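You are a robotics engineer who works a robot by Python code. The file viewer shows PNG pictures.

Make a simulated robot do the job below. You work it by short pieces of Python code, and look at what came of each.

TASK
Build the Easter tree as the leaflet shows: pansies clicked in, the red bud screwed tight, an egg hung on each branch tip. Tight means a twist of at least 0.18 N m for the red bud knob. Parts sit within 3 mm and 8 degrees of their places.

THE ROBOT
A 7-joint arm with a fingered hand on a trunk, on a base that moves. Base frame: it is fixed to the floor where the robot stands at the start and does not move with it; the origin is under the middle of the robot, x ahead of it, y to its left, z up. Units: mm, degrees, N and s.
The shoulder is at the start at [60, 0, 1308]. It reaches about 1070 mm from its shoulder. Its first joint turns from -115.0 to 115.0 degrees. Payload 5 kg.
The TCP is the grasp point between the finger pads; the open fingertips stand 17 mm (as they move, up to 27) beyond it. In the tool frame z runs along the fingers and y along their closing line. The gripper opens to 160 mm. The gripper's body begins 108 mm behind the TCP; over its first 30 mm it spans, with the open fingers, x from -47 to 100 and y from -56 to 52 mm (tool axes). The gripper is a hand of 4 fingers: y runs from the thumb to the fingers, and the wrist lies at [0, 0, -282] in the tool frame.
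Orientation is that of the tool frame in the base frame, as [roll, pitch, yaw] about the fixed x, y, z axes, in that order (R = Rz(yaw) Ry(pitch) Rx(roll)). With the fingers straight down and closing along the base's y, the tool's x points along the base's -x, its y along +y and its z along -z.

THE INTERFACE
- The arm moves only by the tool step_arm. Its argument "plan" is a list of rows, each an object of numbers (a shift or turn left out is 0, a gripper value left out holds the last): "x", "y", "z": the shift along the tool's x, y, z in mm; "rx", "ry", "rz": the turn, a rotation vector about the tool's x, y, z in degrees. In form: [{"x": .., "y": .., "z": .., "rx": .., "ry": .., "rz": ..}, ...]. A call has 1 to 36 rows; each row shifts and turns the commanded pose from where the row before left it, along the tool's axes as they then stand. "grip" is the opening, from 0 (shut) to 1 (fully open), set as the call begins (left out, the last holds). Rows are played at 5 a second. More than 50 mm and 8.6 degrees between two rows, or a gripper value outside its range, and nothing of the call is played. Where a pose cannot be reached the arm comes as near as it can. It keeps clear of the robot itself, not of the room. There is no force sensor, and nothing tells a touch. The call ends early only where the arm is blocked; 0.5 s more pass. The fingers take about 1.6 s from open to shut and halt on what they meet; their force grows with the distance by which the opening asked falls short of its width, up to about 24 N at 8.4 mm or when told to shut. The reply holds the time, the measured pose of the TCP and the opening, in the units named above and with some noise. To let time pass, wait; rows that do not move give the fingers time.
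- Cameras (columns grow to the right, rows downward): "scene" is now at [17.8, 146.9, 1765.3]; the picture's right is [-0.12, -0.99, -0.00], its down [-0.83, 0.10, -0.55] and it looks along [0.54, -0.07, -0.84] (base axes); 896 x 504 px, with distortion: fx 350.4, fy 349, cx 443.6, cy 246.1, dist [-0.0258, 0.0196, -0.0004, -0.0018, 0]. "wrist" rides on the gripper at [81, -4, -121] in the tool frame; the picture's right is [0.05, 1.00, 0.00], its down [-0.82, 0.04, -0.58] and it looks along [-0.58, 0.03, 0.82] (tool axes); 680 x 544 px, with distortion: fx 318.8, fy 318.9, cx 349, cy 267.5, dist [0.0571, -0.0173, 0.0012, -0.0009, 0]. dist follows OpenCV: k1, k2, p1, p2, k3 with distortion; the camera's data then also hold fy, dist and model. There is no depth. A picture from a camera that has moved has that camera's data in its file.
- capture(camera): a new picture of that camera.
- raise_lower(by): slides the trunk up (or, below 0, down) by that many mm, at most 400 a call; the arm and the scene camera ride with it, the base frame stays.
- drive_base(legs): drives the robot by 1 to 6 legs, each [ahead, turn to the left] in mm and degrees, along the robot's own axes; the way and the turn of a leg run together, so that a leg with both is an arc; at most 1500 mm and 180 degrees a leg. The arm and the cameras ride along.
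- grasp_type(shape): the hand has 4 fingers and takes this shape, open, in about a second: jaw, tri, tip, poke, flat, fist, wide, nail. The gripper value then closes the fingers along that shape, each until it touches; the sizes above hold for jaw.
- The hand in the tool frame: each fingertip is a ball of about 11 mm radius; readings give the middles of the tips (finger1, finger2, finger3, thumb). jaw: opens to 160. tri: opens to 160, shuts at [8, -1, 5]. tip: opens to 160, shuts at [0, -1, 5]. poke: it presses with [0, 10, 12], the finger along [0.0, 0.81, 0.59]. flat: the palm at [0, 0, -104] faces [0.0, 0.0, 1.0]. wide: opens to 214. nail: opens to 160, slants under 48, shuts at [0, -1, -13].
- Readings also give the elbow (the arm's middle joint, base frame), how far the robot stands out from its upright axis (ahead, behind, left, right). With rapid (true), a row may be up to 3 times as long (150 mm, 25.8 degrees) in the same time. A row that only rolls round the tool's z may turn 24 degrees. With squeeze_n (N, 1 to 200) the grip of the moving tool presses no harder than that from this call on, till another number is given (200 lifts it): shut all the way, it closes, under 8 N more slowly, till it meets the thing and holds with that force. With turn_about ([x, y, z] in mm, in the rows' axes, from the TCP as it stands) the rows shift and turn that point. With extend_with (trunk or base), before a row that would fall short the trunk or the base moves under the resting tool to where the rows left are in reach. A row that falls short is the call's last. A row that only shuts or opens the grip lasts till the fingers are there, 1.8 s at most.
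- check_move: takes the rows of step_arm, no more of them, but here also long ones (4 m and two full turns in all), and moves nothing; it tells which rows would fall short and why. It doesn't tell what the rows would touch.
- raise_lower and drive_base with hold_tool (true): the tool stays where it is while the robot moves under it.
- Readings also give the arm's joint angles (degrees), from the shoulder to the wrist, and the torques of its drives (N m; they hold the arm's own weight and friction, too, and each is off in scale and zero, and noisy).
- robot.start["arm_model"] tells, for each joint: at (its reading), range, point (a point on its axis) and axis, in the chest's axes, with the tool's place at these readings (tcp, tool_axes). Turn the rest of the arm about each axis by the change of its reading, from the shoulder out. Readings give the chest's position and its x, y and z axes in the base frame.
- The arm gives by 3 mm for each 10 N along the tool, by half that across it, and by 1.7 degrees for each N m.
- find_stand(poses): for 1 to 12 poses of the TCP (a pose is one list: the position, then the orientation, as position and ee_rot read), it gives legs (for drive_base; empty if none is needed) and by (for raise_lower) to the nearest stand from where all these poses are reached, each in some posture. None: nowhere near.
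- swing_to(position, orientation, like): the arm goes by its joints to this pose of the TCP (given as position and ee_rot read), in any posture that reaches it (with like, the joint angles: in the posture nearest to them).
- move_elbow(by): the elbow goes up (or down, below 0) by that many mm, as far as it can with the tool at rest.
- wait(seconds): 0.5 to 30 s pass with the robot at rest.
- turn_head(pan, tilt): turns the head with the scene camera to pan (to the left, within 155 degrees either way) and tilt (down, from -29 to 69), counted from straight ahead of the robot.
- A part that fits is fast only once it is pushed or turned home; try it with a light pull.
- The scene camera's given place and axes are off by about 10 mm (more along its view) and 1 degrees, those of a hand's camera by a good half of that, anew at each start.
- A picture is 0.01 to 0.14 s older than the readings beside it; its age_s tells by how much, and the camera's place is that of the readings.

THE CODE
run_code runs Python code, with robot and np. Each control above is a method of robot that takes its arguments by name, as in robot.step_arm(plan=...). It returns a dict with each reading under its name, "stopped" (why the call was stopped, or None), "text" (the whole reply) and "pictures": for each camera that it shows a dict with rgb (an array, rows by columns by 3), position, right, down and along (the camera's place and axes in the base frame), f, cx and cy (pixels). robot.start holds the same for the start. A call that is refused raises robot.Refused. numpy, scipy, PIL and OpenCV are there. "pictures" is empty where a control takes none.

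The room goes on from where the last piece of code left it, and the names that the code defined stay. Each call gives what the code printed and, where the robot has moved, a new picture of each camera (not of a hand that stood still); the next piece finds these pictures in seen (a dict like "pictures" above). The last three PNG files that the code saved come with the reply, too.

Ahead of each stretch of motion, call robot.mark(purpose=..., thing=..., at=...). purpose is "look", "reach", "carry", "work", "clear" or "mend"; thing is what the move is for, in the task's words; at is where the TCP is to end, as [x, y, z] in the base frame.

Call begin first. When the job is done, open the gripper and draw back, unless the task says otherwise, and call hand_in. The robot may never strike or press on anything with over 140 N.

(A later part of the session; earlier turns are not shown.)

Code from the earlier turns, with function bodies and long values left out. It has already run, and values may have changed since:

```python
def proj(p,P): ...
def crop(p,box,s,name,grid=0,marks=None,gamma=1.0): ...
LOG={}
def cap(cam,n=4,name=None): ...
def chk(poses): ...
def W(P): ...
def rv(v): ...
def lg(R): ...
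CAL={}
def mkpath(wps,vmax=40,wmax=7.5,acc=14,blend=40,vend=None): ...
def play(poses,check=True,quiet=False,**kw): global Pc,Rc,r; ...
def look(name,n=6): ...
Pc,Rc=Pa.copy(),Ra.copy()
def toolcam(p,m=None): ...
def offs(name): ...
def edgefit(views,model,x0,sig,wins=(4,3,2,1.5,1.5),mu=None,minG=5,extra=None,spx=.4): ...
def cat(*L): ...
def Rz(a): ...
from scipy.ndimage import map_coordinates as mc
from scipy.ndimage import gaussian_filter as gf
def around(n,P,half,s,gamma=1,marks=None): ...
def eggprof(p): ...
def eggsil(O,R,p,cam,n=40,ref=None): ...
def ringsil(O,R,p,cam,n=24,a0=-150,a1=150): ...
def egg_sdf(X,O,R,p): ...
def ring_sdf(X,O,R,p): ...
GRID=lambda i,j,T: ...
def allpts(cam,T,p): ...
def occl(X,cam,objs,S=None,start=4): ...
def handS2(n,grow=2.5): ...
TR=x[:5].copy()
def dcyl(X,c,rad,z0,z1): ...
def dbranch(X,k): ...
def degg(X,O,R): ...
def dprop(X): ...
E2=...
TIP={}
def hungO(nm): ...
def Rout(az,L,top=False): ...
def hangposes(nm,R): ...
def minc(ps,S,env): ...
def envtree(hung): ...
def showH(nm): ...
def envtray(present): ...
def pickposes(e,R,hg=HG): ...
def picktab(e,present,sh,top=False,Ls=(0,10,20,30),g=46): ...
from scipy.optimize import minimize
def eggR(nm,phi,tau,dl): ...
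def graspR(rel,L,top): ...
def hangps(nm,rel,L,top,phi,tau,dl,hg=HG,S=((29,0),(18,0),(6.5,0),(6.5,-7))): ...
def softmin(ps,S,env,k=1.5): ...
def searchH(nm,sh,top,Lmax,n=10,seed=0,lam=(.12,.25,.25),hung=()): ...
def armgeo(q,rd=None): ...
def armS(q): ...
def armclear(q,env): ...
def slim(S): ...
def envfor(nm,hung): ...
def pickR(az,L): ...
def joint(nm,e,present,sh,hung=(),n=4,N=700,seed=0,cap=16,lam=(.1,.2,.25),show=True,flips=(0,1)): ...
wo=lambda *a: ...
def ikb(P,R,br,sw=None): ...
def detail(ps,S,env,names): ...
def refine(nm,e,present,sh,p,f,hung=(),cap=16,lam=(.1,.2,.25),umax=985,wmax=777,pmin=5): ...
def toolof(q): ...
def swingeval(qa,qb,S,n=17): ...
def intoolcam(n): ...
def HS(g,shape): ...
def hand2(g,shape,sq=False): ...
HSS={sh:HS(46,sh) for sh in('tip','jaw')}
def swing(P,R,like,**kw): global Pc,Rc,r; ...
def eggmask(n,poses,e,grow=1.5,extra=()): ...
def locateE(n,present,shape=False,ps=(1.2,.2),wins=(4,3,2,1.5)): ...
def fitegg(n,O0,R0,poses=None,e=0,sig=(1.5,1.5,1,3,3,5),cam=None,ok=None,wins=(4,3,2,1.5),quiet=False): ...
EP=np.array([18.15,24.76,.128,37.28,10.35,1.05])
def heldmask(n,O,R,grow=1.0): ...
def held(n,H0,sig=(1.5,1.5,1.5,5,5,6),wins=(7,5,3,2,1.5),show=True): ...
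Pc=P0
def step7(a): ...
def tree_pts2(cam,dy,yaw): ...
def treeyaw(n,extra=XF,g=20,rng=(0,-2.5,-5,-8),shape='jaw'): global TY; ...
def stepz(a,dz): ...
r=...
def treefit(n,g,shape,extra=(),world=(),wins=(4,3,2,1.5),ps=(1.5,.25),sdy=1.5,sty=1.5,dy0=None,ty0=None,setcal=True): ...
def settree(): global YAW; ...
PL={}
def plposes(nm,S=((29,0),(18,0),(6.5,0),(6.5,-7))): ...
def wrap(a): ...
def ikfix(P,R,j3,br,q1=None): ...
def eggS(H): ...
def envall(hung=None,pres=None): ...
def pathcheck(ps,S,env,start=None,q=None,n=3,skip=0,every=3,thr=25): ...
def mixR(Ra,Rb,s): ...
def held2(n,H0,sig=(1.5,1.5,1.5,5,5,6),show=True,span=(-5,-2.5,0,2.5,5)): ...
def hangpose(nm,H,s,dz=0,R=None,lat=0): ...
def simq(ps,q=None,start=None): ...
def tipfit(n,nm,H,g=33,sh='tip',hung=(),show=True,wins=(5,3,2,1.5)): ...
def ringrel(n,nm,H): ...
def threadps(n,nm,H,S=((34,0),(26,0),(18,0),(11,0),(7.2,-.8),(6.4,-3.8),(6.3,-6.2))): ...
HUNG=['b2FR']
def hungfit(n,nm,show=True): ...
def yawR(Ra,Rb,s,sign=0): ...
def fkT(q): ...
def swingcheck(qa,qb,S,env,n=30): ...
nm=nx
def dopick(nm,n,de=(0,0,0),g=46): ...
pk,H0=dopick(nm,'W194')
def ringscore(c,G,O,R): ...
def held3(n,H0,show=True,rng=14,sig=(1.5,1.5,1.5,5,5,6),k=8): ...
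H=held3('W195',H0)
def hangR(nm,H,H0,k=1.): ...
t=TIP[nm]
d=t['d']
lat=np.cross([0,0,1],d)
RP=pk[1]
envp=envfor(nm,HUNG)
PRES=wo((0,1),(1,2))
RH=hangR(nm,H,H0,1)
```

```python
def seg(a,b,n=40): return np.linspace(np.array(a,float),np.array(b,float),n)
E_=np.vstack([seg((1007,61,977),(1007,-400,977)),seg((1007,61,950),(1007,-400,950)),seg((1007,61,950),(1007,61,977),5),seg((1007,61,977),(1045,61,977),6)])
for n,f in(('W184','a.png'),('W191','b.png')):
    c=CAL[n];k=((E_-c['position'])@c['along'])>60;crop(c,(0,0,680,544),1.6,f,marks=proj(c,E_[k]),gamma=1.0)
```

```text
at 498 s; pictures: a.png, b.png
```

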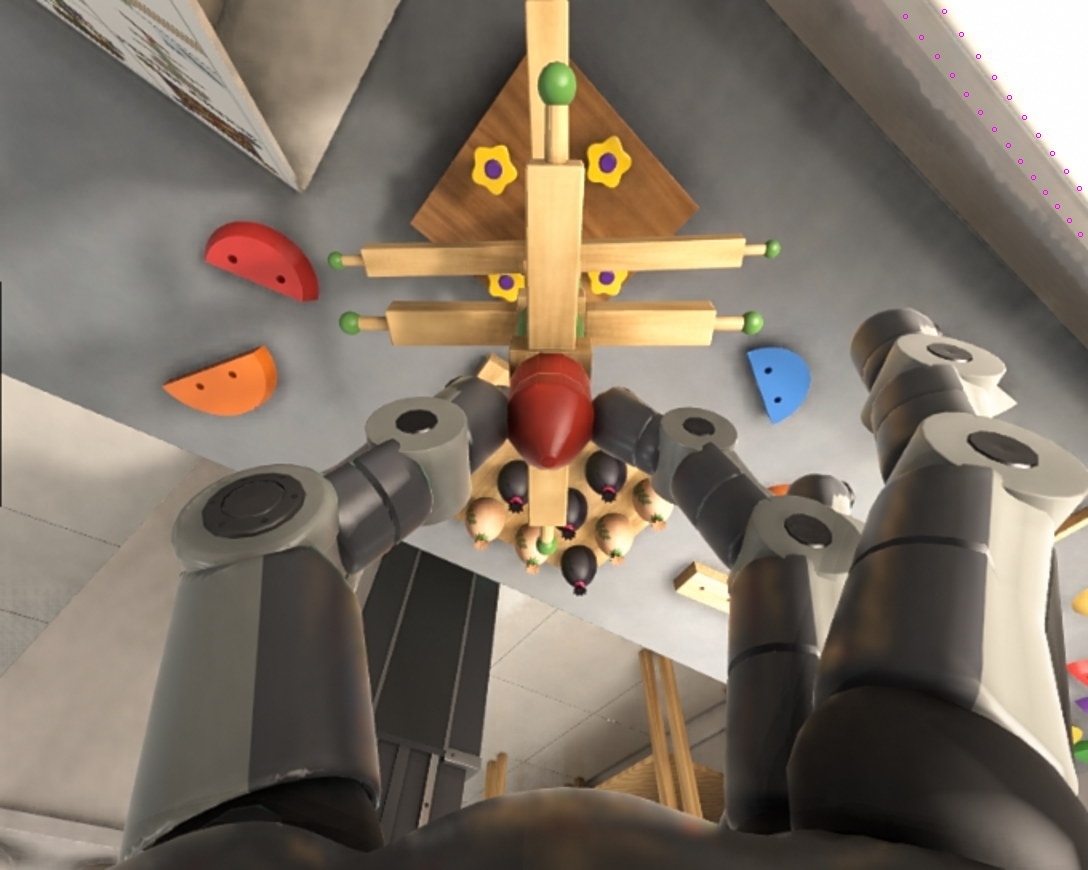

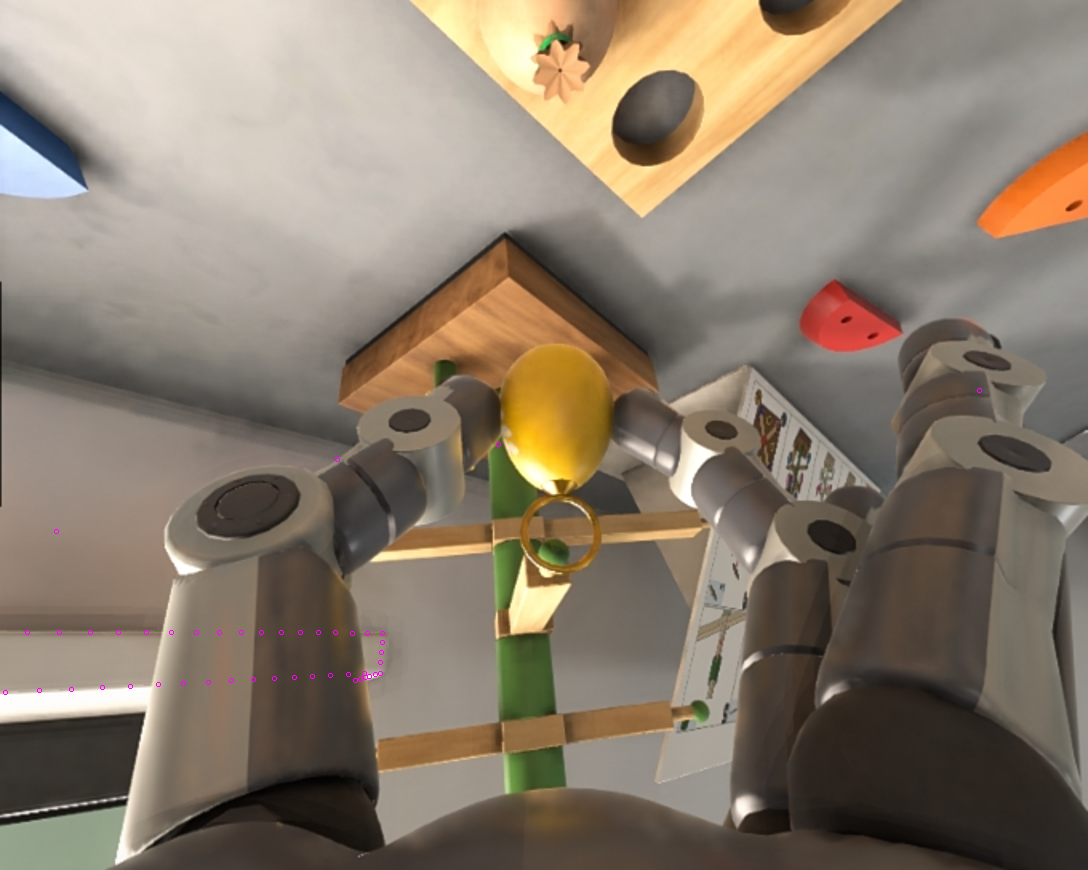

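```python
RH=hangR(nm,H,H0,.6)
ps1=mkpath([(Pc+[0,0,95],RP,40),((740,-480,990),yawR(RP,RH,.45),150),(hangpose(nm,H,85,40,RH,lat=-50)[0],yawR(RP,RH,.93),50),hangpose(nm,H,38,0,RH)],vmax=45,wmax=8,vend=7)
q=pathcheck(ps1,np.vstack([HS(33,'tip'),eggS(H)]),envall(),skip=1,every=30)
robot.mark(purpose='carry',thing='blue egg',at=W(hangpose(nm,H,6.5,-6,RH)[0]))
play(ps1)
look('W196');H=held3('W196',H,rng=6,k=4);x=tipfit('W196',nm,H,hung=HUNG)
```

```text
26 rows; near: {'table': (19.2, 1), 'tray': (6.3, 1), 'g02': (20.0, 1), 'g22': (14.1, 1), 'sill': (17.5, 25), 'b1': (14.6, 25)}
    (0, [55, 74, 0, 71, -64, 52, 22], 680)
    (25, [25, 63, 25, 95, 25, 23, 146], 583)
t 503.8 26 rows; cmd [921.9 -70.2 898.5] err [ 0.  -1.   1.1] [-0.12, 0.01, -0.16] open 33.2 q [24.8, 63.0, 25.4, 95.5, 24.9, 23.3, 146.6] tips [0.1, 25.9, 5.0] [-0.1, -28.5, 3.8]
  held O [ 1.  -0.9  7.9] ring [-19.9  -4.6 -22.7] axis [0.545, -0.793, -0.274] [(75, 75, 0.32)] [0.17, 0.07, 0.23, 0.19, 0.66, 0.3] turn [ 0.8 -0.  -0. ]
Traceback (most recent call last):
  File "code314", line 3, in tipfit
    x,uv=treefit(n,g,sh,extra=[eggS(H)+[0,0,0,.7]] if H is not None else (),world=np.vstack(wd) if wd else (),sdy=.25,sty=.25,wins=wins)
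         ~~~~~~~^^^^^^^^^^^^^^^^^^^^^^^^^^^^^^^^^^^^^^^^^^^^^^^^^^^^^^^^^^^^^^^^^^^^^^^^^^^^^^^^^^^^^^^^^^^^^^^^^^^^^^^^^^^^^^^^^^^^^^^^
  File "code299", line 7, in treefit
    A=tree_pts2(q,dy0,ty0)[0];ok=visible(A,q,S)&((A-q['position'])@q['along']>40)
      ~~~~~~~~~^^^^^^^^^^^
  File "code285", line 4, in tree_pts2
    a,t=branch_pts(np.r_[POLE,z],Rz(y+dy[k]+yaw),BSH,cam,s,nearfrom=20);L.append((a[36:],t[36:]))
        ~~~~~~~~~~^^^^^^^^^^^^^^^^^^^^^^^^^^^^^^^^^^^^^^^^^^^^^^^^^^^^^
  File "code139", line 13, in branch_pts
    if h==hb and p[0]==q[0]: L+=[seg(F(p[0],y0,ht),F(p[0],y1,ht),2,0,1) for y0,y1 in((9.8,12.3),(-9.8,-12.3))]
                                 ~~~^^^^^^^^^^^^^^^^^^^^^^^^^^^^^^^^^^^
TypeError: seg() takes from 2 to 3 positional arguments but 5 were given
at 504 s; pictures: scene, wrist, b.png
```

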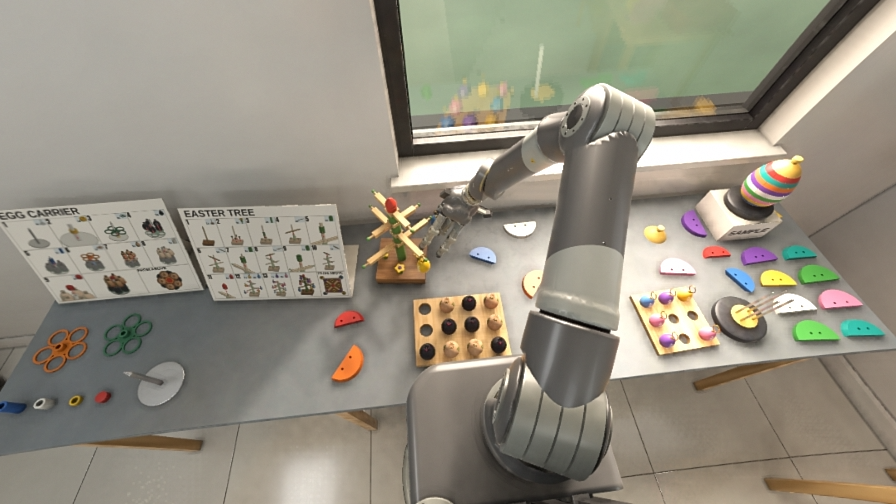

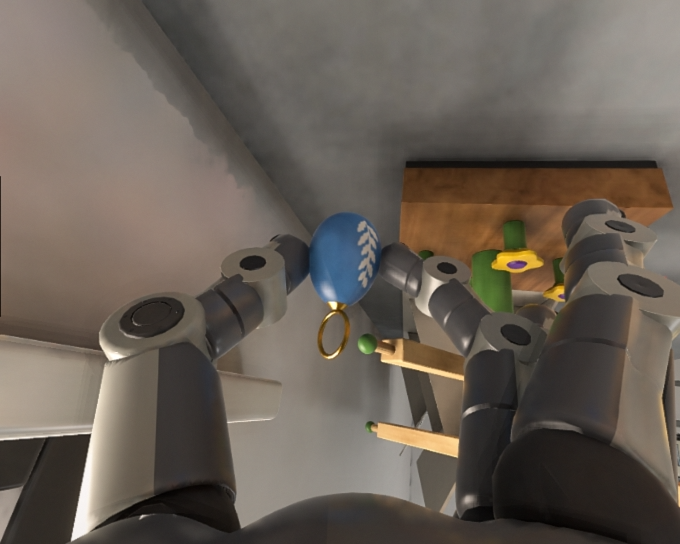

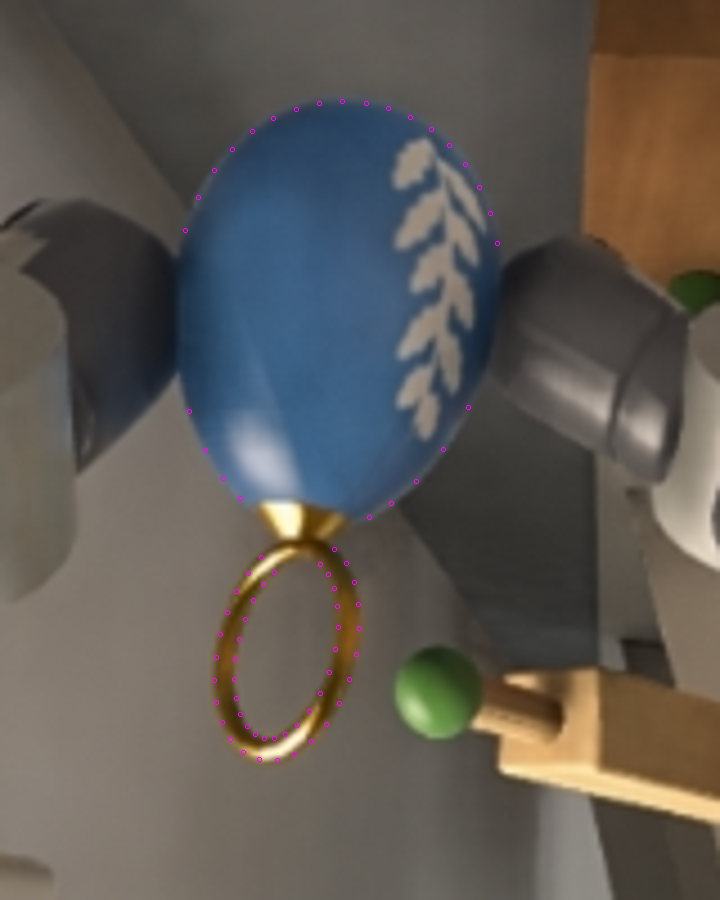

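```python
import linecache
def seg(A,B,n=8,a=.08,b=.92):
    A=np.array(A,float);B=np.array(B,float);s=np.linspace(a,b,n)[:,None];return A+(B-A)*s,np.tile((B-A)/np.linalg.norm(B-A),(n,1))
# see whether I shadowed any other helper
import re,collections
defs=collections.defaultdict(list)
for k,v in linecache.cache.items():
    if k.startswith('code') and len(v)>2:
        for l in v[2]:
            m=re.match(r'def (\w+)\(',l)
            if m: defs[m.group(1)].append(int(k[4:]))
print({k:v for k,v in defs.items() if max(v)>=293 and min(v)<293},[k for k in defs if not callable(globals().get(k))])
x=tipfit('W196',nm,H,hung=HUNG)
```

```text
{'seg': [28, 327, 330], 'swingcheck': [260, 319]} ['f', 'm', 'poses']
W196 [0.19, 1.25, -0.98, 0.08, 0.16, -0.01, -1.98] branch [-3.14, -3.62, -4.63, -6.23] [(100, 169, 0.23)] tool-cmd [ 0.2  0.6 -0.4]
  ring (s,lat,dz) [37.7  1.4 -0.8] axis [ 1. -0.  0.] egg up [-0.  0.  1.]
at 504 s; pictures: a.png
```

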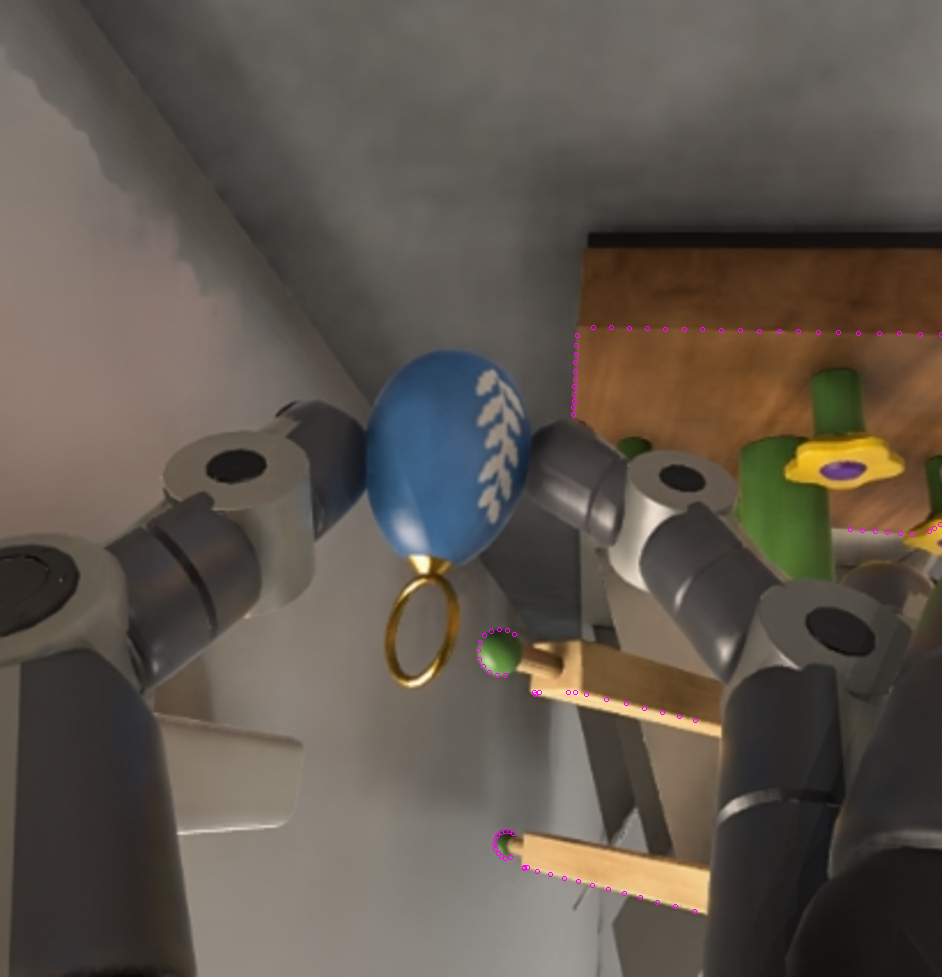

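```python
SS=((33,0),(26,0),(18,0),(11,0),(7.3,-.7),(6.5,-3.4),(6.4,-5.6))
ps2=threadps('W196',nm,H,SS);play(ps2)
look('W197');H2=held3('W197',H,rng=4,k=3);x=tipfit('W197',nm,H2,hung=HUNG)
```

```text
t 505.5 7 rows; cmd [901.8 -46.1 893.7] err [-0.   0.2  1.8] [0.09, 0.04, -0.01] open 33.2 q [24.8, 62.8, 27.4, 99.6, 27.7, 18.3, 146.6] tips [0.1, 25.9, 5.0] [-0.1, -28.5, 3.8]
  held O [ 1.  -0.8  7.9] ring [-20.3  -4.5 -22.5] axis [0.533, -0.799, -0.277] [(74, 75, 0.37)] [0.17, 0.06, 0.23, 0.21, 0.68, 0.33] turn [-0.4  0.8 -0.5]
W197 [0.05, 0.19, -0.29, 0.02, 0.31, 0.01, -2.43] branch [-3.39, -3.69, -5.08, -6.68] [(111, 214, 0.34)] tool-cmd [0.4 0.2 0.6]
  ring (s,lat,dz) [ 6.4  0.3 -4.6] axis [ 1. -0.  0.] egg up [-0.  0.  1.]
at 505 s; pictures: scene, wrist, b.png, a.png
```

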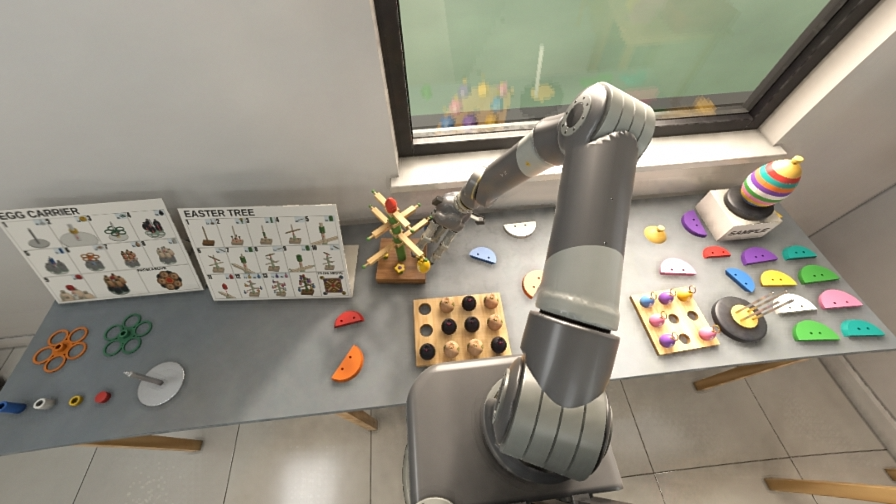

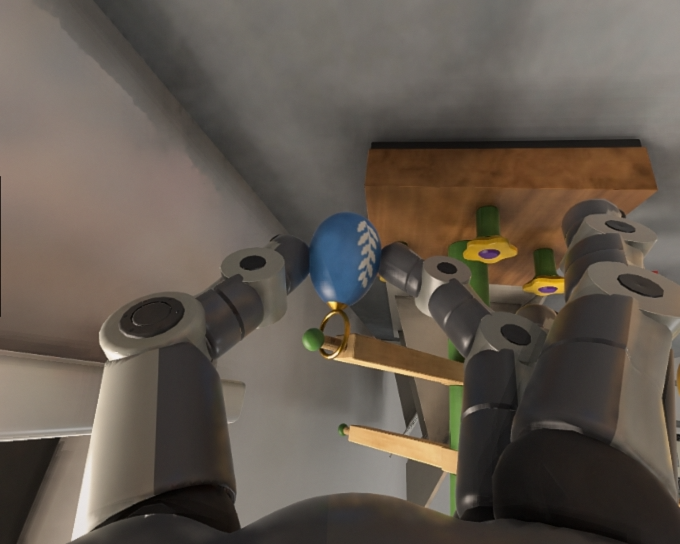

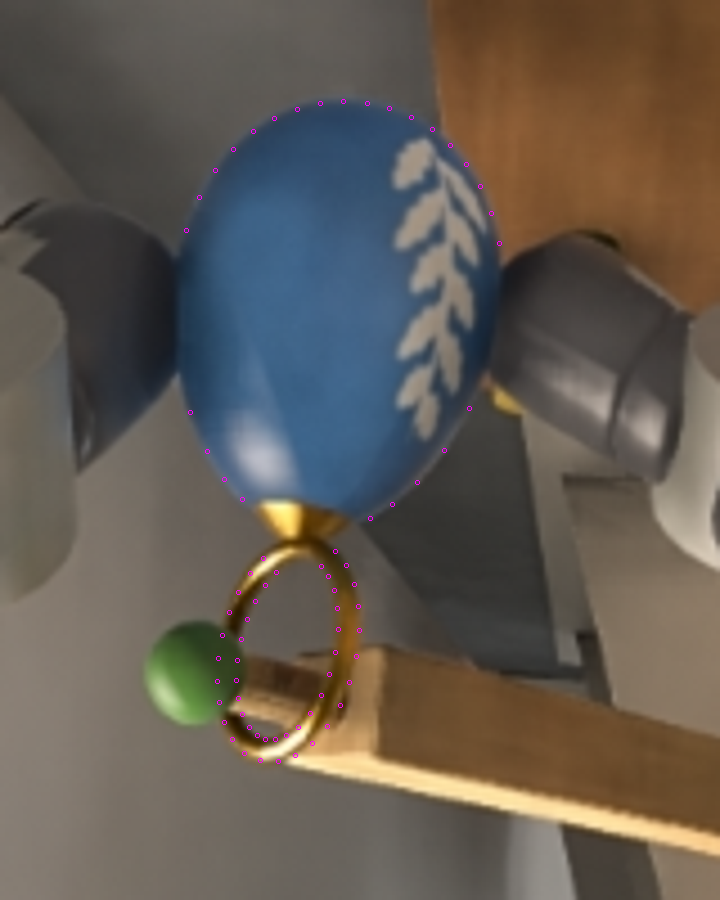

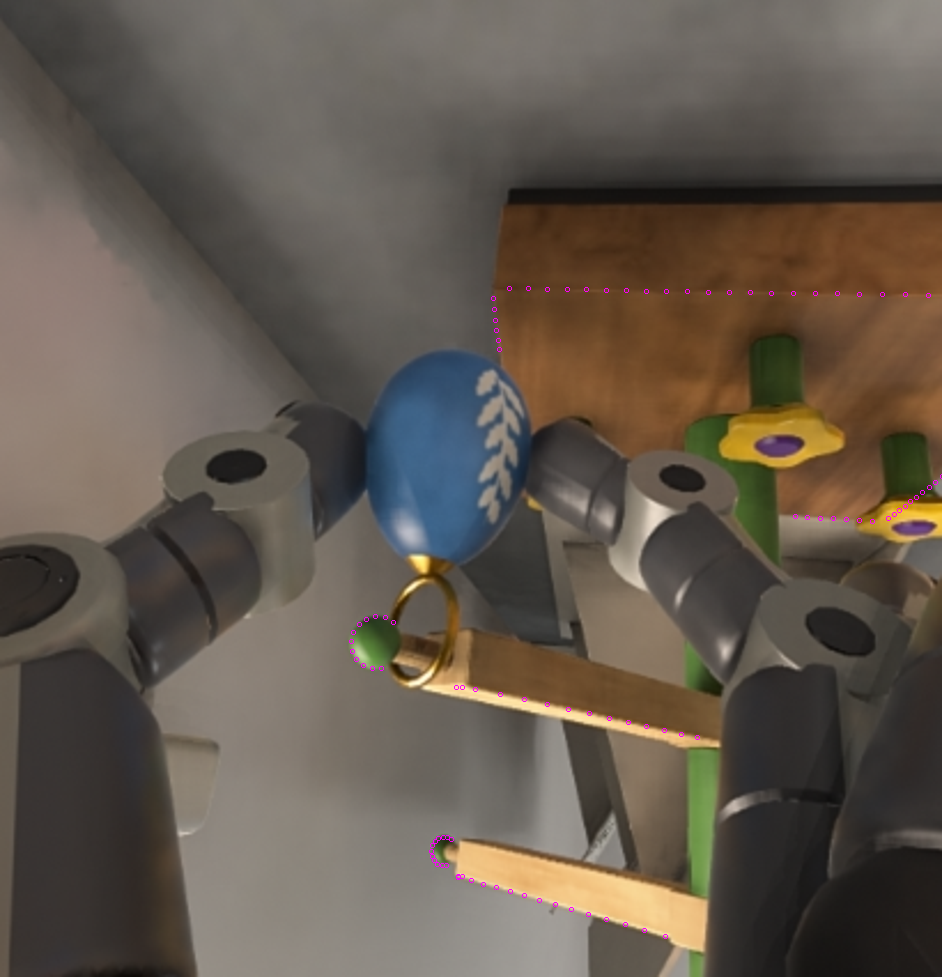

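```python
print(detail([(CAL['W197']['tool'][0]+[0,0,-1],Rc)],HS(50,'tip'),envp,0))
robot.mark(purpose='clear',thing='blue egg',at=W(Pc))
play([(Pc+[0,0,-1],Rc),(Pc+[0,0,-1],Rc)],grip=50/160,check=False)
look('W198');HUNG=['b2FR','b1BR']
x=tipfit('W198',nm,None,g=50,hung=HUNG,show=False)
def hungfit(n,nm,show=True):
    O,R=hungO(nm);P,Rt=CAL[n]['tool'];Hh=held3(n,(Rt.T@(O+[0,0,1]-P),Rt.T@R),sig=(2,2,2,6,6,10),show=show,rng=6,k=5);d,B=ringrel(n,nm,Hh);print('  hung ring',np.round(d,2).tolist(),'up',np.round(B@Rt@Hh[1][:,2],2).tolist(),'axis',np.round(B@Rt@Hh[1][:,1],2).tolist())
hungfit('W198',nm)
```

```text
[(17.4, 'b1', 'pose0', [0, -46, -17, 17]), (18.7, 'pansy', 'pose0', [30, 94, 5, 11]), (20.1, 'trunk', 'pose0', [-30, 94, 5, 11]), (22.2, 'eb2FR', 'pose0', [-30, 119, -18, 12])]
t 506.9 2 rows; cmd [901.8 -46.1 892.7] err [ 1.1 -0.5  1.2] [0.07, -0.04, -0.06] open 49.2 q [24.7, 63.0, 27.4, 99.5, 27.7, 18.2, 146.5] tips [0.8, 34.6, 7.4] [0.0, -37.2, 3.6]
W198 [-0.07, 0.6, -0.08, -0.0, 0.41, 0.01, -2.43] branch [-3.29, -3.77, -5.08, -6.68] [(127, 216, 0.28)] tool-cmd [0.6 0.  0.6]
  held O [-0.3 -1.6  9.2] ring [-20.   -4.  -22.3] axis [0.526, -0.807, -0.269] [(78, 81, 0.42)] [0.19, 0.06, 0.27, 0.21, 0.62, 0.38] turn [ 0.6 -0.8 -1. ]
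  hung ring [6.42, -0.05, -5.96] up [-0.01, -0.02, 1.0] axis [1.0, 0.01, 0.01]
at 507 s; pictures: scene, wrist, b.png
```

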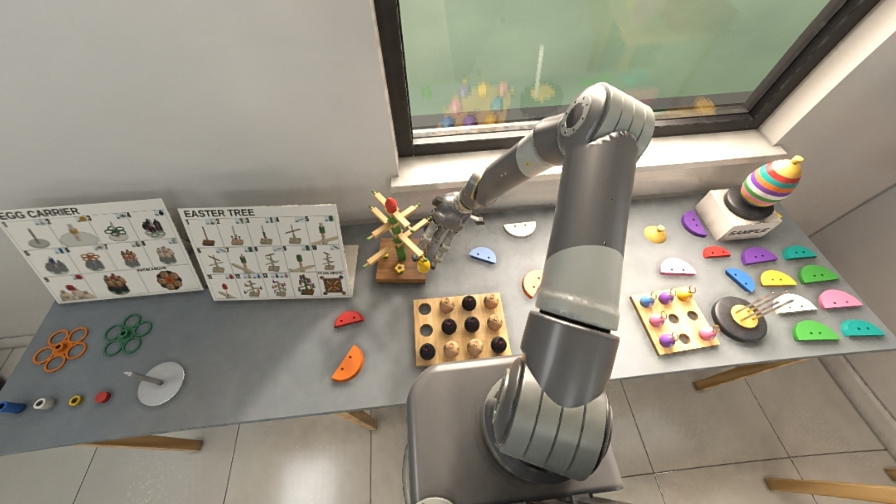

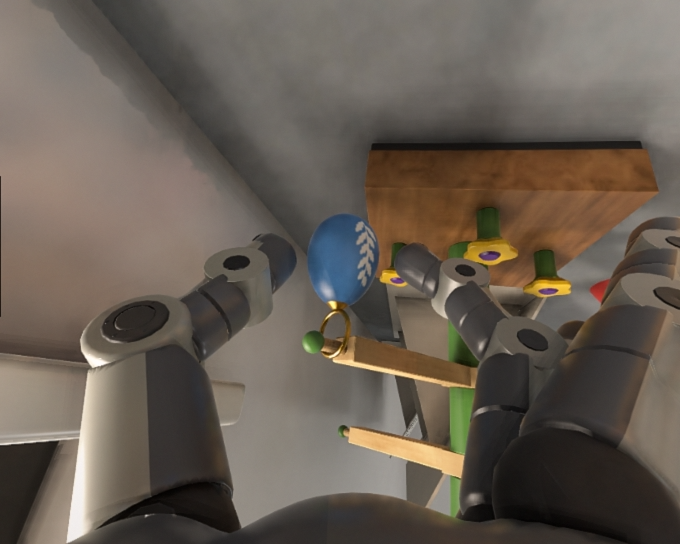

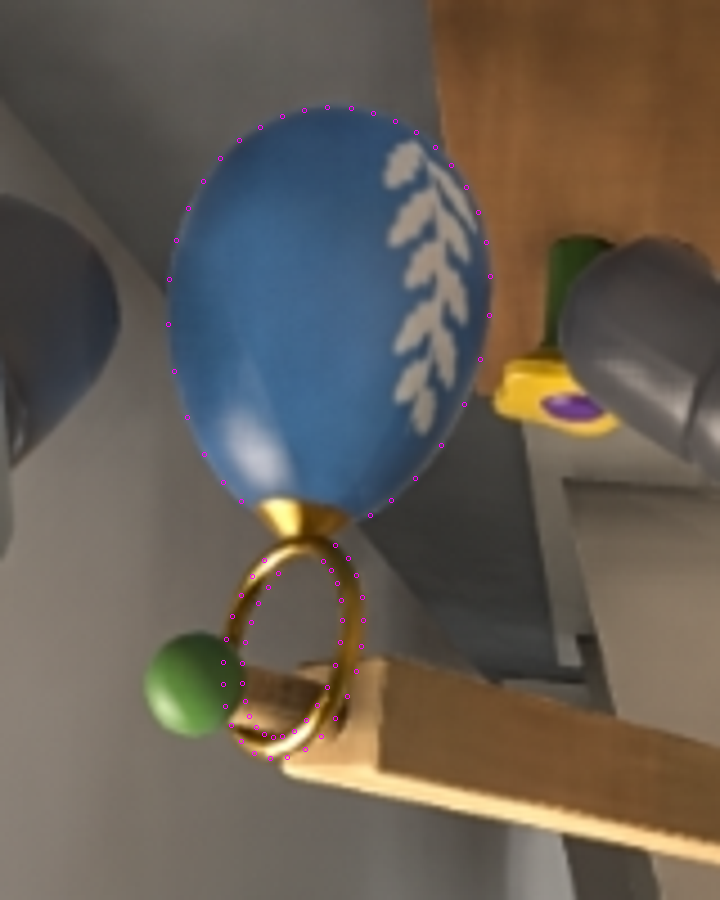

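```python
GP=np.array([0,.3,5.])
nx='b1FL';e=(2,0)
for sh in('tip','jaw'):
    out=joint(nx,e,PRES,sh,hung=HUNG,n=5,N=900,show=False)
    for v,p,f,txt in out[:5]:
        pk_=pickposes(e,pickR(p[0],p[1]),p[5])[0];h_=hangps(nx,p[0]-90+180*f,p[1],False,p[2],p[3],p[4],p[5])[0]
        print(sh,txt);print('      ',np.round(ikfix(*pk_,0,1))[4:],[np.round(ikfix(*h_,j,1))[4:].tolist() for j in(-20,0,20)])
```

```text
tip -12.2 az 127 L-27 phi 14 tau -0 dl  7 hg3.0 flip1 | pick 5.5 g21 w751 | hang 15.3 eb2FR w540-542 u675
       [ -31.   93. -123.] [[-21.0, 26.0, 155.0], [-58.0, 34.0, 179.0], [-82.0, 48.0, -173.0]]
tip -11.9 az 237 L-26 phi-31 tau -0 dl -0 hg5.3 flip0 | pick 7.5 g10 w580 | hang 16.0 leaf w522-524 u654
       [ -74.   32. -143.] [[-47.0, 17.0, -87.0], [-81.0, 30.0, -70.0], [-99.0, 46.0, -69.0]]
tip -11.7 az 230 L-22 phi-22 tau -9 dl  0 hg2.2 flip0 | pick 5.2 tray w596 | hang 16.0 leaf w564-567 u683
       [ -59.   33. -153.] [[-29.0, 32.0, -107.0], [-61.0, 41.0, -89.0], [-84.0, 54.0, -83.0]]
tip -10.8 az  45 L-21 phi-11 tau -7 dl  0 hg3.1 flip1 | pick 5.0 g21 w659 | hang 13.3 b3 w605-607 u729
       [ 13.  54. -62.] [[-17.0, 47.0, -129.0], [-44.0, 52.0, -113.0], [-68.0, 62.0, -103.0]]
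tip -10.4 az 142 L 28 phi-24 tau 16 dl  0 hg3.0 flip0 | pick 5.9 tray w519 | hang 15.9 leaf w416-418 u602
       [129.  22. 101.] [[162.0, 57.0, 137.0], [168.0, 57.0, 113.0], [174.0, 59.0, 90.0]]
jaw  -2.2 az 127 L 13 phi-33 tau -2 dl -1 hg7.0 flip0 | pick 5.0 tray w559 | hang 7.8 leaf w432-433 u598
       [  13.    9. -117.] [[-175.0, 40.0, 142.0], [-166.0, 46.0, 115.0], [-163.0, 56.0, 92.0]]
jaw  -0.1 az 143 L 12 phi-33 tau  2 dl  0 hg7.2 flip0 | pick 5.0 tray w567 | hang 5.8 leaf w422-423 u609
       [  25.   14. -148.] [[167.0, 48.0, 133.0], [176.0, 50.0, 108.0], [-177.0, 54.0, 83.0]]
jaw   3.3 az 122 L -9 phi  0 tau -4 dl -6 hg5.9 flip1 | pick 5.0 g10 w660 | hang 0.3 b3 w552-553 u716
       [ -14.   51. -106.] [[1.0, 28.0, 149.0], [-37.0, 31.0, 177.0], [-66.0, 41.0, -167.0]]
jaw   4.0 az 122 L -8 phi-33 tau  2 dl -5 hg5.1 flip1 | pick 5.0 tray w653 | hang 1.7 b1 w437-438 u622
       [ -13.   49. -106.] [[172.0, 35.0, -21.0], [-172.0, 38.0, -51.0], [-163.0, 45.0, -77.0]]
jaw   8.3 az 129 L -6 phi 30 tau  0 dl -0 hg3.6 flip1 | pick 5.0 tray w643 | hang -5.0 b1 w679-679 u841
       [ -13.   44. -110.] [[-8.0, 82.0, 108.0], [-27.0, 80.0, 121.0], [-48.0, 84.0, 131.0]]
at 507 s; pictures: none, as the robot has not moved
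```

```python
def HSt(g): return np.vstack([np.vstack(list(hand2(g,'tip').values()))]+[np.array([[x,110,-3,11],[x,97,-25,14.5]],float) for x in(30,-30)])
HSS['tip0']=HSS['tip'];HSS['tip']=HSt(46)
for p0,f in(([45,-21,-11,-7,0,3.1],1),([230,-22,-22,-9,0,2.2],0)):
    p=refine(nx,e,PRES,'tip',p0,f,hung=HUNG,pmin=6)
    if f==1: PL[nx]=(e,'tip',p,f)
pk,hs=plposes(nx);RP=pk[1];HOV=pk[0]+[0,0,58];print(pk[0],np.round(RP[:,2],2),np.round(RP[:,1],2),np.round(hs[0][1][:,2],2),np.round(hs[0][1][:,1],2))
for a in(30,50,70,90):
    v=Rc@np.array([np.sin(np.radians(a)),0,-np.cos(np.radians(a))]);hp=[(Pc+v*s,Rc) for s in(8,16,25,35,50,70)];print(a,np.round(v,2),detail(hp,HS(50,'tip'),envall(),0)[:4])
```

```text
b1FL (2, 0) tip [45.4, -20.1, -15.0, -9.4, 3.3, 3.1] w 656 [582, 581, 579, 581] wrist [ 691.  247. 1160.]
  pick [(6.0, 'g10', 'pose0', [0, -45, -17, 17]), (6.0, 'g21', 'pose0', [0, 58, -40, 16]), (6.0, 'tray', 'pose0', [0, -36, 4, 13]), (11.5, 'flat', 'pose0', [-30, 110, -3, 11])]
  hang [(14.6, 'b1', 'pose1', [0, -40, -6, 15]), (14.6, 'b3', 'pose3', [25, -42, -119, 14]), (14.7, 'leaf', 'pose0', [0, -64, -52, 20])]
b1FL (2, 0) tip [232.2, -29.8, -32.6, -0.0, -0.2, 3.1] w 591 [541, 539, 537, 539] wrist [ 652.  223. 1157.]
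  pick [(6.0, 'tray', 'pose0', [0, -36, 4, 13]), (9.8, 'g10', 'pose0', [0, 34, 6, 11]), (12.1, 'table', 'pose0', [-30, 110, -3, 11]), (17.2, 'g21', 'pose0', [0, -36, 4, 13])]
  hang [(16.0, 'b3', 'pose3', [25, -42, -119, 14]), (16.7, 'leaf', 'pose0', [0, -59, -43, 19]), (18.8, 'b1', 'pose3', [0, -45, -17, 17])]
[ 613.5 -662.2  835.3] [ 0.2  0.3 -0.9] [ 0.8 -0.7  0. ] [ 0.2 -0.3 -0.9] [-0.9  0.1 -0.3]
30 [-0.3 -0.8  0.5] [(3.8, 'eb2FR', 'pose3', [-30, 124, -14, 11]), (7.9, 'eb1BR', 'pose0', [0, -38, 4, 13]), (17.7, 'b1', 'pose0', [0, -46, -17, 17]), (23.2, 'pansy', 'pose0', [-30, 94, 5, 11])]
50 [-0.3 -0.9  0.1] [(6.7, 'eb2FR', 'pose3', [-30, 124, -14, 11]), (7.6, 'eb1BR', 'pose0', [0, -38, 4, 13]), (19.2, 'b1', 'pose0', [0, -46, -17, 17]), (20.5, 'pansy', 'pose0', [-30, 94, 5, 11])]
70 [-0.2 -0.9 -0.2] [(7.2, 'eb1BR', 'pose0', [0, -38, 4, 13]), (13.2, 'eb2FR', 'pose2', [-30, 124, -14, 11]), (14.3, 'pansy', 'pose2', [-30, 94, 5, 11]), (20.6, 'b1', 'pose0', [0, -46, -17, 17])]
90 [-0.2 -0.8 -0.5] [(3.7, 'pansy', 'pose3', [-30, 94, 5, 11]), (6.7, 'eb1BR', 'pose0', [0, -38, 4, 13]), (15.5, 'table', 'pose5', [30, 94, 5, 11]), (18.6, 'eb2FR', 'pose1', [-30, 119, -18, 12])]
at 507 s; pictures: none, as the robot has not moved
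```

```python
print(r['fingertips'])
def HSnow(grow=0):
    ft=np.array(r['fingertips']);g=ft[1,1]-ft[3,1]-24;return np.vstack(list(hand2(g,r['shape']).values()))
def retreat(S,env,own,goal,L1=32,L2=45,N=500,seed=0,P0=None,wown=2.2,cap=22):
    "two straight legs away from a hung egg with the most room"
    P0=Pc if P0 is None else P0;rng=np.random.default_rng(seed);u=lambda v:v/np.linalg.norm(v)
    def cl(x):
        a=u(x[:3])*L1;b=a+u(x[3:])*L2;ps=[(P0+a*s,Rc) for s in(.25,.5,.75,1)]+[(P0+a+(b-a)*s,Rc) for s in(.25,.5,.75,1)]
        X=np.concatenate([P+S[:,:3]@R.T for P,R in ps]);rad=np.tile(S[:,3],8);o={k:(f(X)-rad).reshape(8,-1).min(1) for k,f in env.items()}
        v=min(min((o[k]*(np.linspace(wown,.9,8) if k==own else 1)).min() for k in o),cap);return v+2*u(b)@u(goal-P0)+2*u(x[:3])@u(x[3:]),a,b,{k:round(float(o[k].min()),1) for k in o if o[k].min()<25}
    C=[rng.normal(size=3) for i in range(N//4)];x0=max((np.r_[u(c),u(c)] for c in C),key=lambda x:cl(x)[0])
    x=minimize(lambda x:-cl(x)[0],x0,method='Nelder-Mead',options=dict(maxfev=N,initial_simplex=x0+np.vstack([np.zeros(6),np.eye(6)*.3]))).x
    v,a,b,o=cl(x);print('retreat',np.round(a),np.round(b),o);return a,b
envr={k:v for k,v in envtree(HUNG).items()};envr['table']=E2['table']
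a,b=retreat(HSnow(),envr,'e'+nm,np.array([740,-480,1000.]),P0=CAL['W198']['tool'][0])
ps0=mkpath([(Pc+a,Rc,12),(Pc+b,Rc,25),((850,-290,975),yawR(Rc,RP,.2,1),80),((700,-520,985),yawR(Rc,RP,.75,1),80),(HOV+[5,25,40],RP,35),(HOV,RP)],vmax=45,wmax=8.3)
q=pathcheck(ps0,HSnow(),envall(),every=3);print(chk(ps0))
```

```text
[[29.9, 124.3, -14.8], [0.8, 34.6, 7.4], [-30.3, 121.3, -11.3], [0.0, -37.2, 3.6]]
retreat [ -6. -30.  -9.] [-17. -73. -12.] {'pansy': 23.8, 'b1': 20.7, 'eb2FR': 15.7, 'eb1BR': 7.2}
26 rows; near: {'pansy': (20.4, 0), 'b1': (17.9, 0), 'eb2FR': (15.3, 1), 'eb1BR': (5.3, 0), 'g20': (21.5, 25)}
    (0, [26, 63, 27, 99, 27, 18, 146], 564)
    (3, [36, 62, 27, 101, 21, 24, 136], 555)
    (6, [48, 54, 29, 103, 6, 35, 116], 549)
    (9, [59, 53, 32, 102, -6, 41, 93], 550)
    (12, [69, 53, 36, 103, -17, 45, 70], 549)
    (15, [79, 54, 40, 102, -27, 48, 45], 553)
    (18, [88, 58, 44, 98, -36, 51, 18], 569)
    (21, [95, 65, 45, 92, -45, 55, -11], 600)
    (24, [95, 72, 44, 83, -48, 58, -23], 636)
    (25, [95, 73, 43, 82, -48, 58, -23], 640)
every row is in reach
at 507 s; pictures: scene, wrist
```

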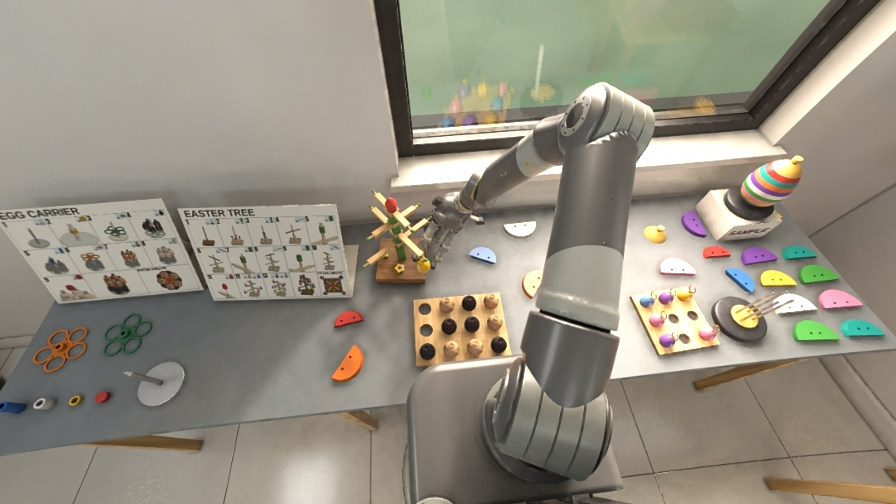

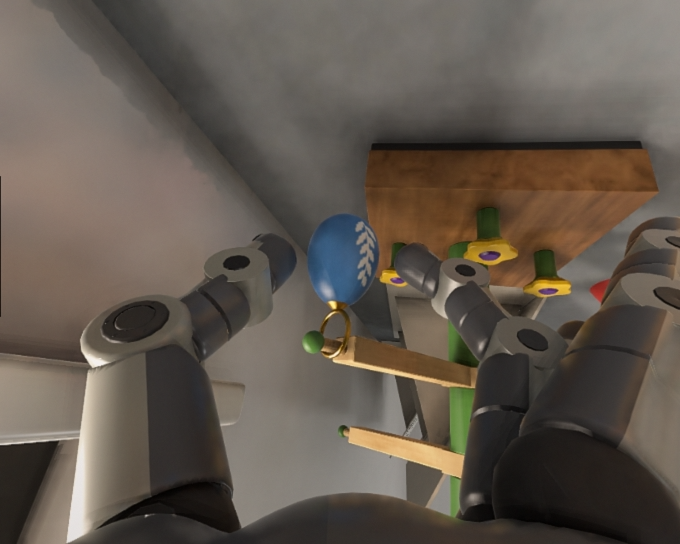

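```python
robot.mark(purpose='reach',thing='blue egg',at=W(pk[0]))
play(ps0);nm=nx
def traylook(n,nm):
    look(n);x,uv=locateE(n,PRES);crop(CAL[n],(130,0,560,420),2.3,'a.png',marks=uv)
    poses={e:(GRID(*e,TR),Rz(TR[3])) for e in PRES};He,uv=fitegg(n,*poses[PL[nm][0]],poses=poses,e=PL[nm][0])
    cap('scene',4,'S'+n);crop(LOG['S'+n],(340,170,460,310),6,'b.png');return He
He=traylook('W199',nm)
```

```text
t 512.6 26 rows; cmd [ 613.5 -662.2  893.3] err [ 1.  -0.1 -1.3] [-0.01, 0.01, 0.09] open 49.4 q [95.2, 73.0, 43.8, 82.1, -48.7, 57.7, -22.9] tips [0.8, 34.6, 7.4] [0.0, -38.4, 3.7]
W199 cam [0.07, -0.41, -0.47, 0.08, -0.09, -0.01] [0.07, 0.05, 0.14] [(250, 294, 0.34)] tool-cmd [ 0.9 -1.2 -1.2] [0.03, -0.05, 0.02]
  egg [0.03, -0.13, -0.96, 0.03, 0.11, -0.25] [0.09, 0.09, 0.52, 0.12, 0.23, 0.41] [(81, 85, 0.41)]
at 513 s; pictures: scene, wrist, a.png, b.png
```

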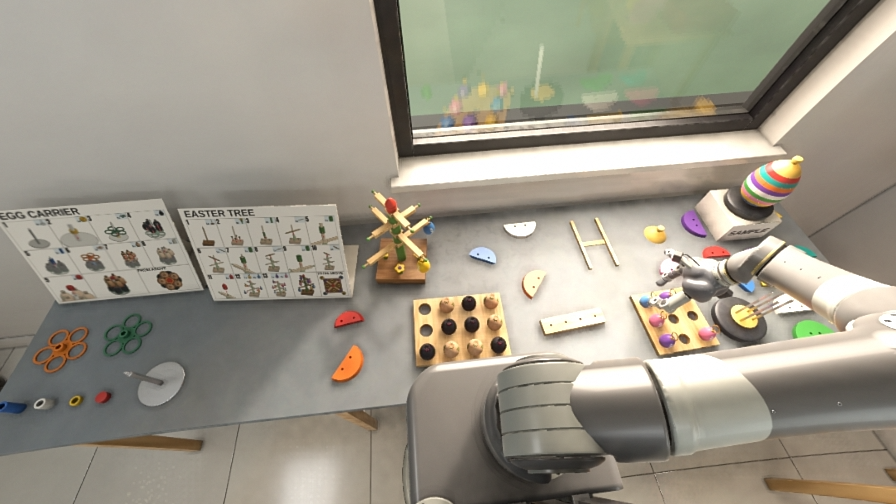

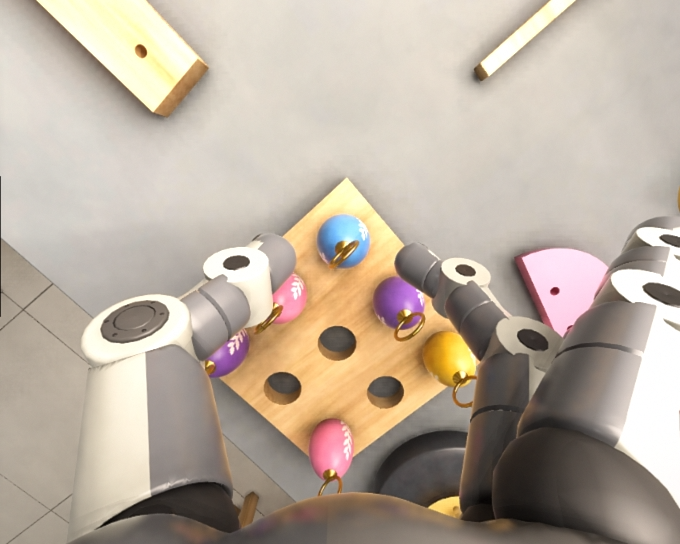

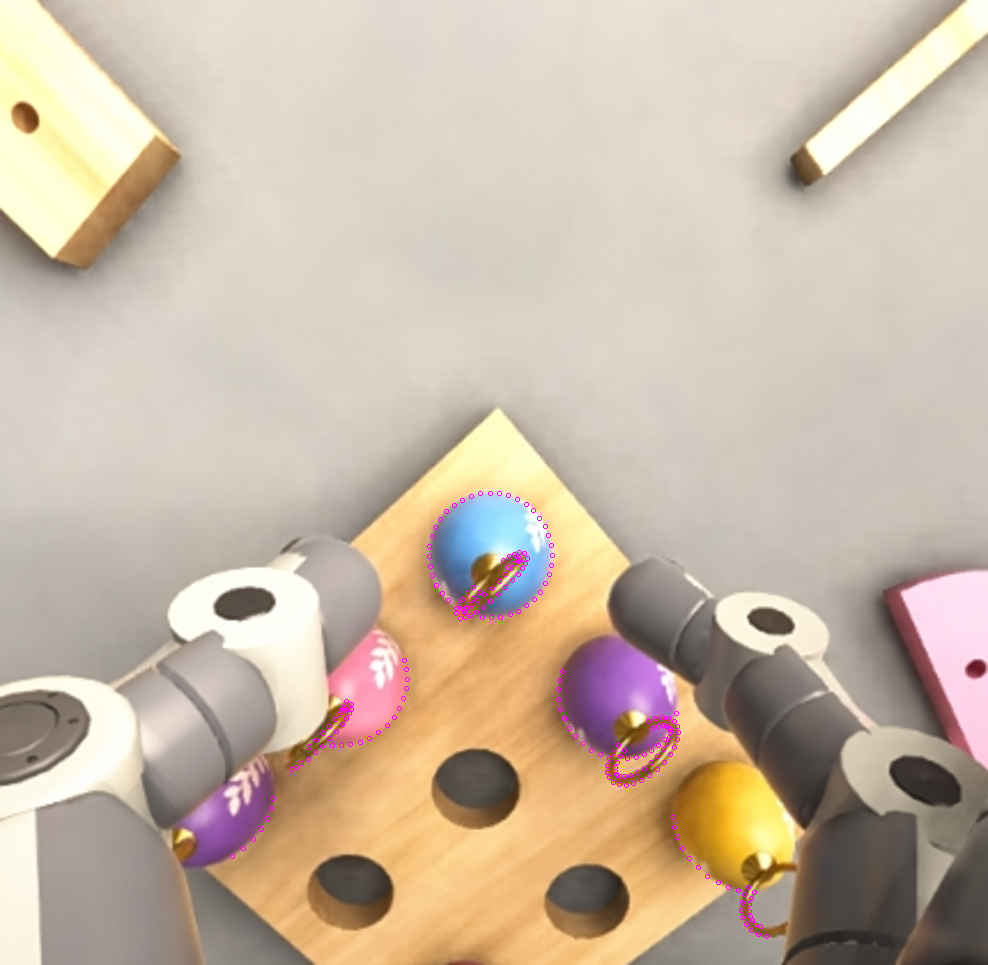

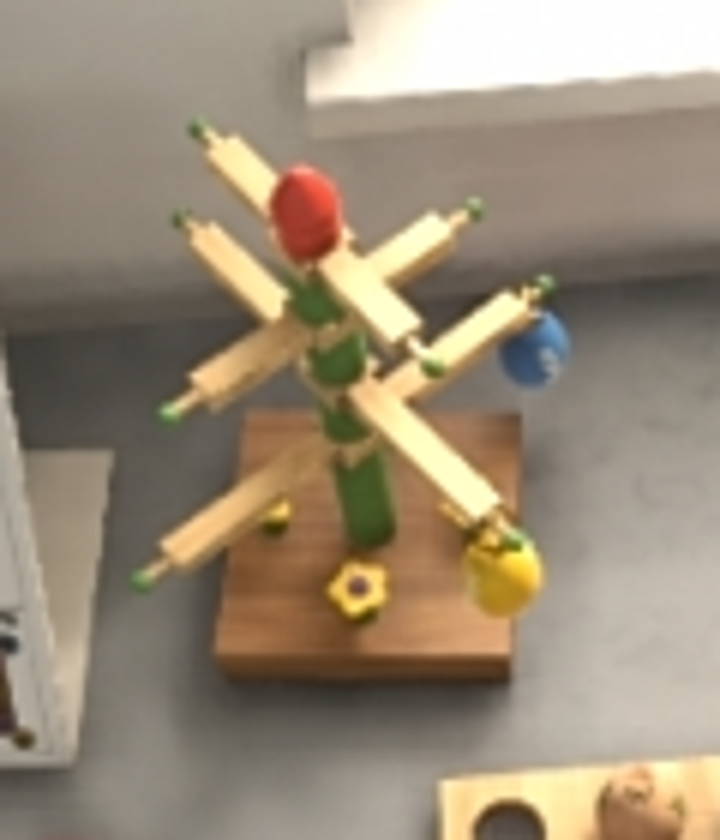

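```python
pk,H0=dopick(nm,'W199',(0,0,-.3))
look('W200');print(H0[0],H0[0]+H0[1][:,2]*EP[3]);H=held3('W200',H0,rng=10)
```

```text
t 514.1 6 rows; cmd [ 612.6 -661.   836.2] err [ 2.4 -0.8 -0.6] [-0.07, -0.06, -0.04] open 46.4 q [93.9, 78.7, 42.1, 78.8, -50.1, 54.8, -22.6] tips [0.3, 32.6, 6.0] [-0.3, -36.0, 3.9]
t 515.4 1 rows; cmd [ 612.6 -661.   836.2] err [ 2.6 -0.9 -0.2] [-0.14, -0.13, -0.08] open 32.4 q [93.9, 78.6, 42.1, 78.9, -50.1, 54.7, -22.6] tips [0.0, 26.0, 5.7] [0.2, -29.7, 4.2]
[[30.7, 112.5, -6.2], [0.0, 26.0, 5.7], [-29.6, 113.9, -6.3], [0.2, -29.7, 4.2]]
[-1.1  0.3  7.9] [ 11.8   0.3 -27.1]
  held O [-2.8 -0.4  7.8] ring [  8.9  -1.5 -27.6] axis [0.67, -0.702, 0.242] [(73, 75, 0.22)] [0.21, 0.07, 0.34, 0.14, 0.15, 0.24] turn [-1.5  1.8 -0.5]
at 515 s; pictures: scene, wrist, b.png
```

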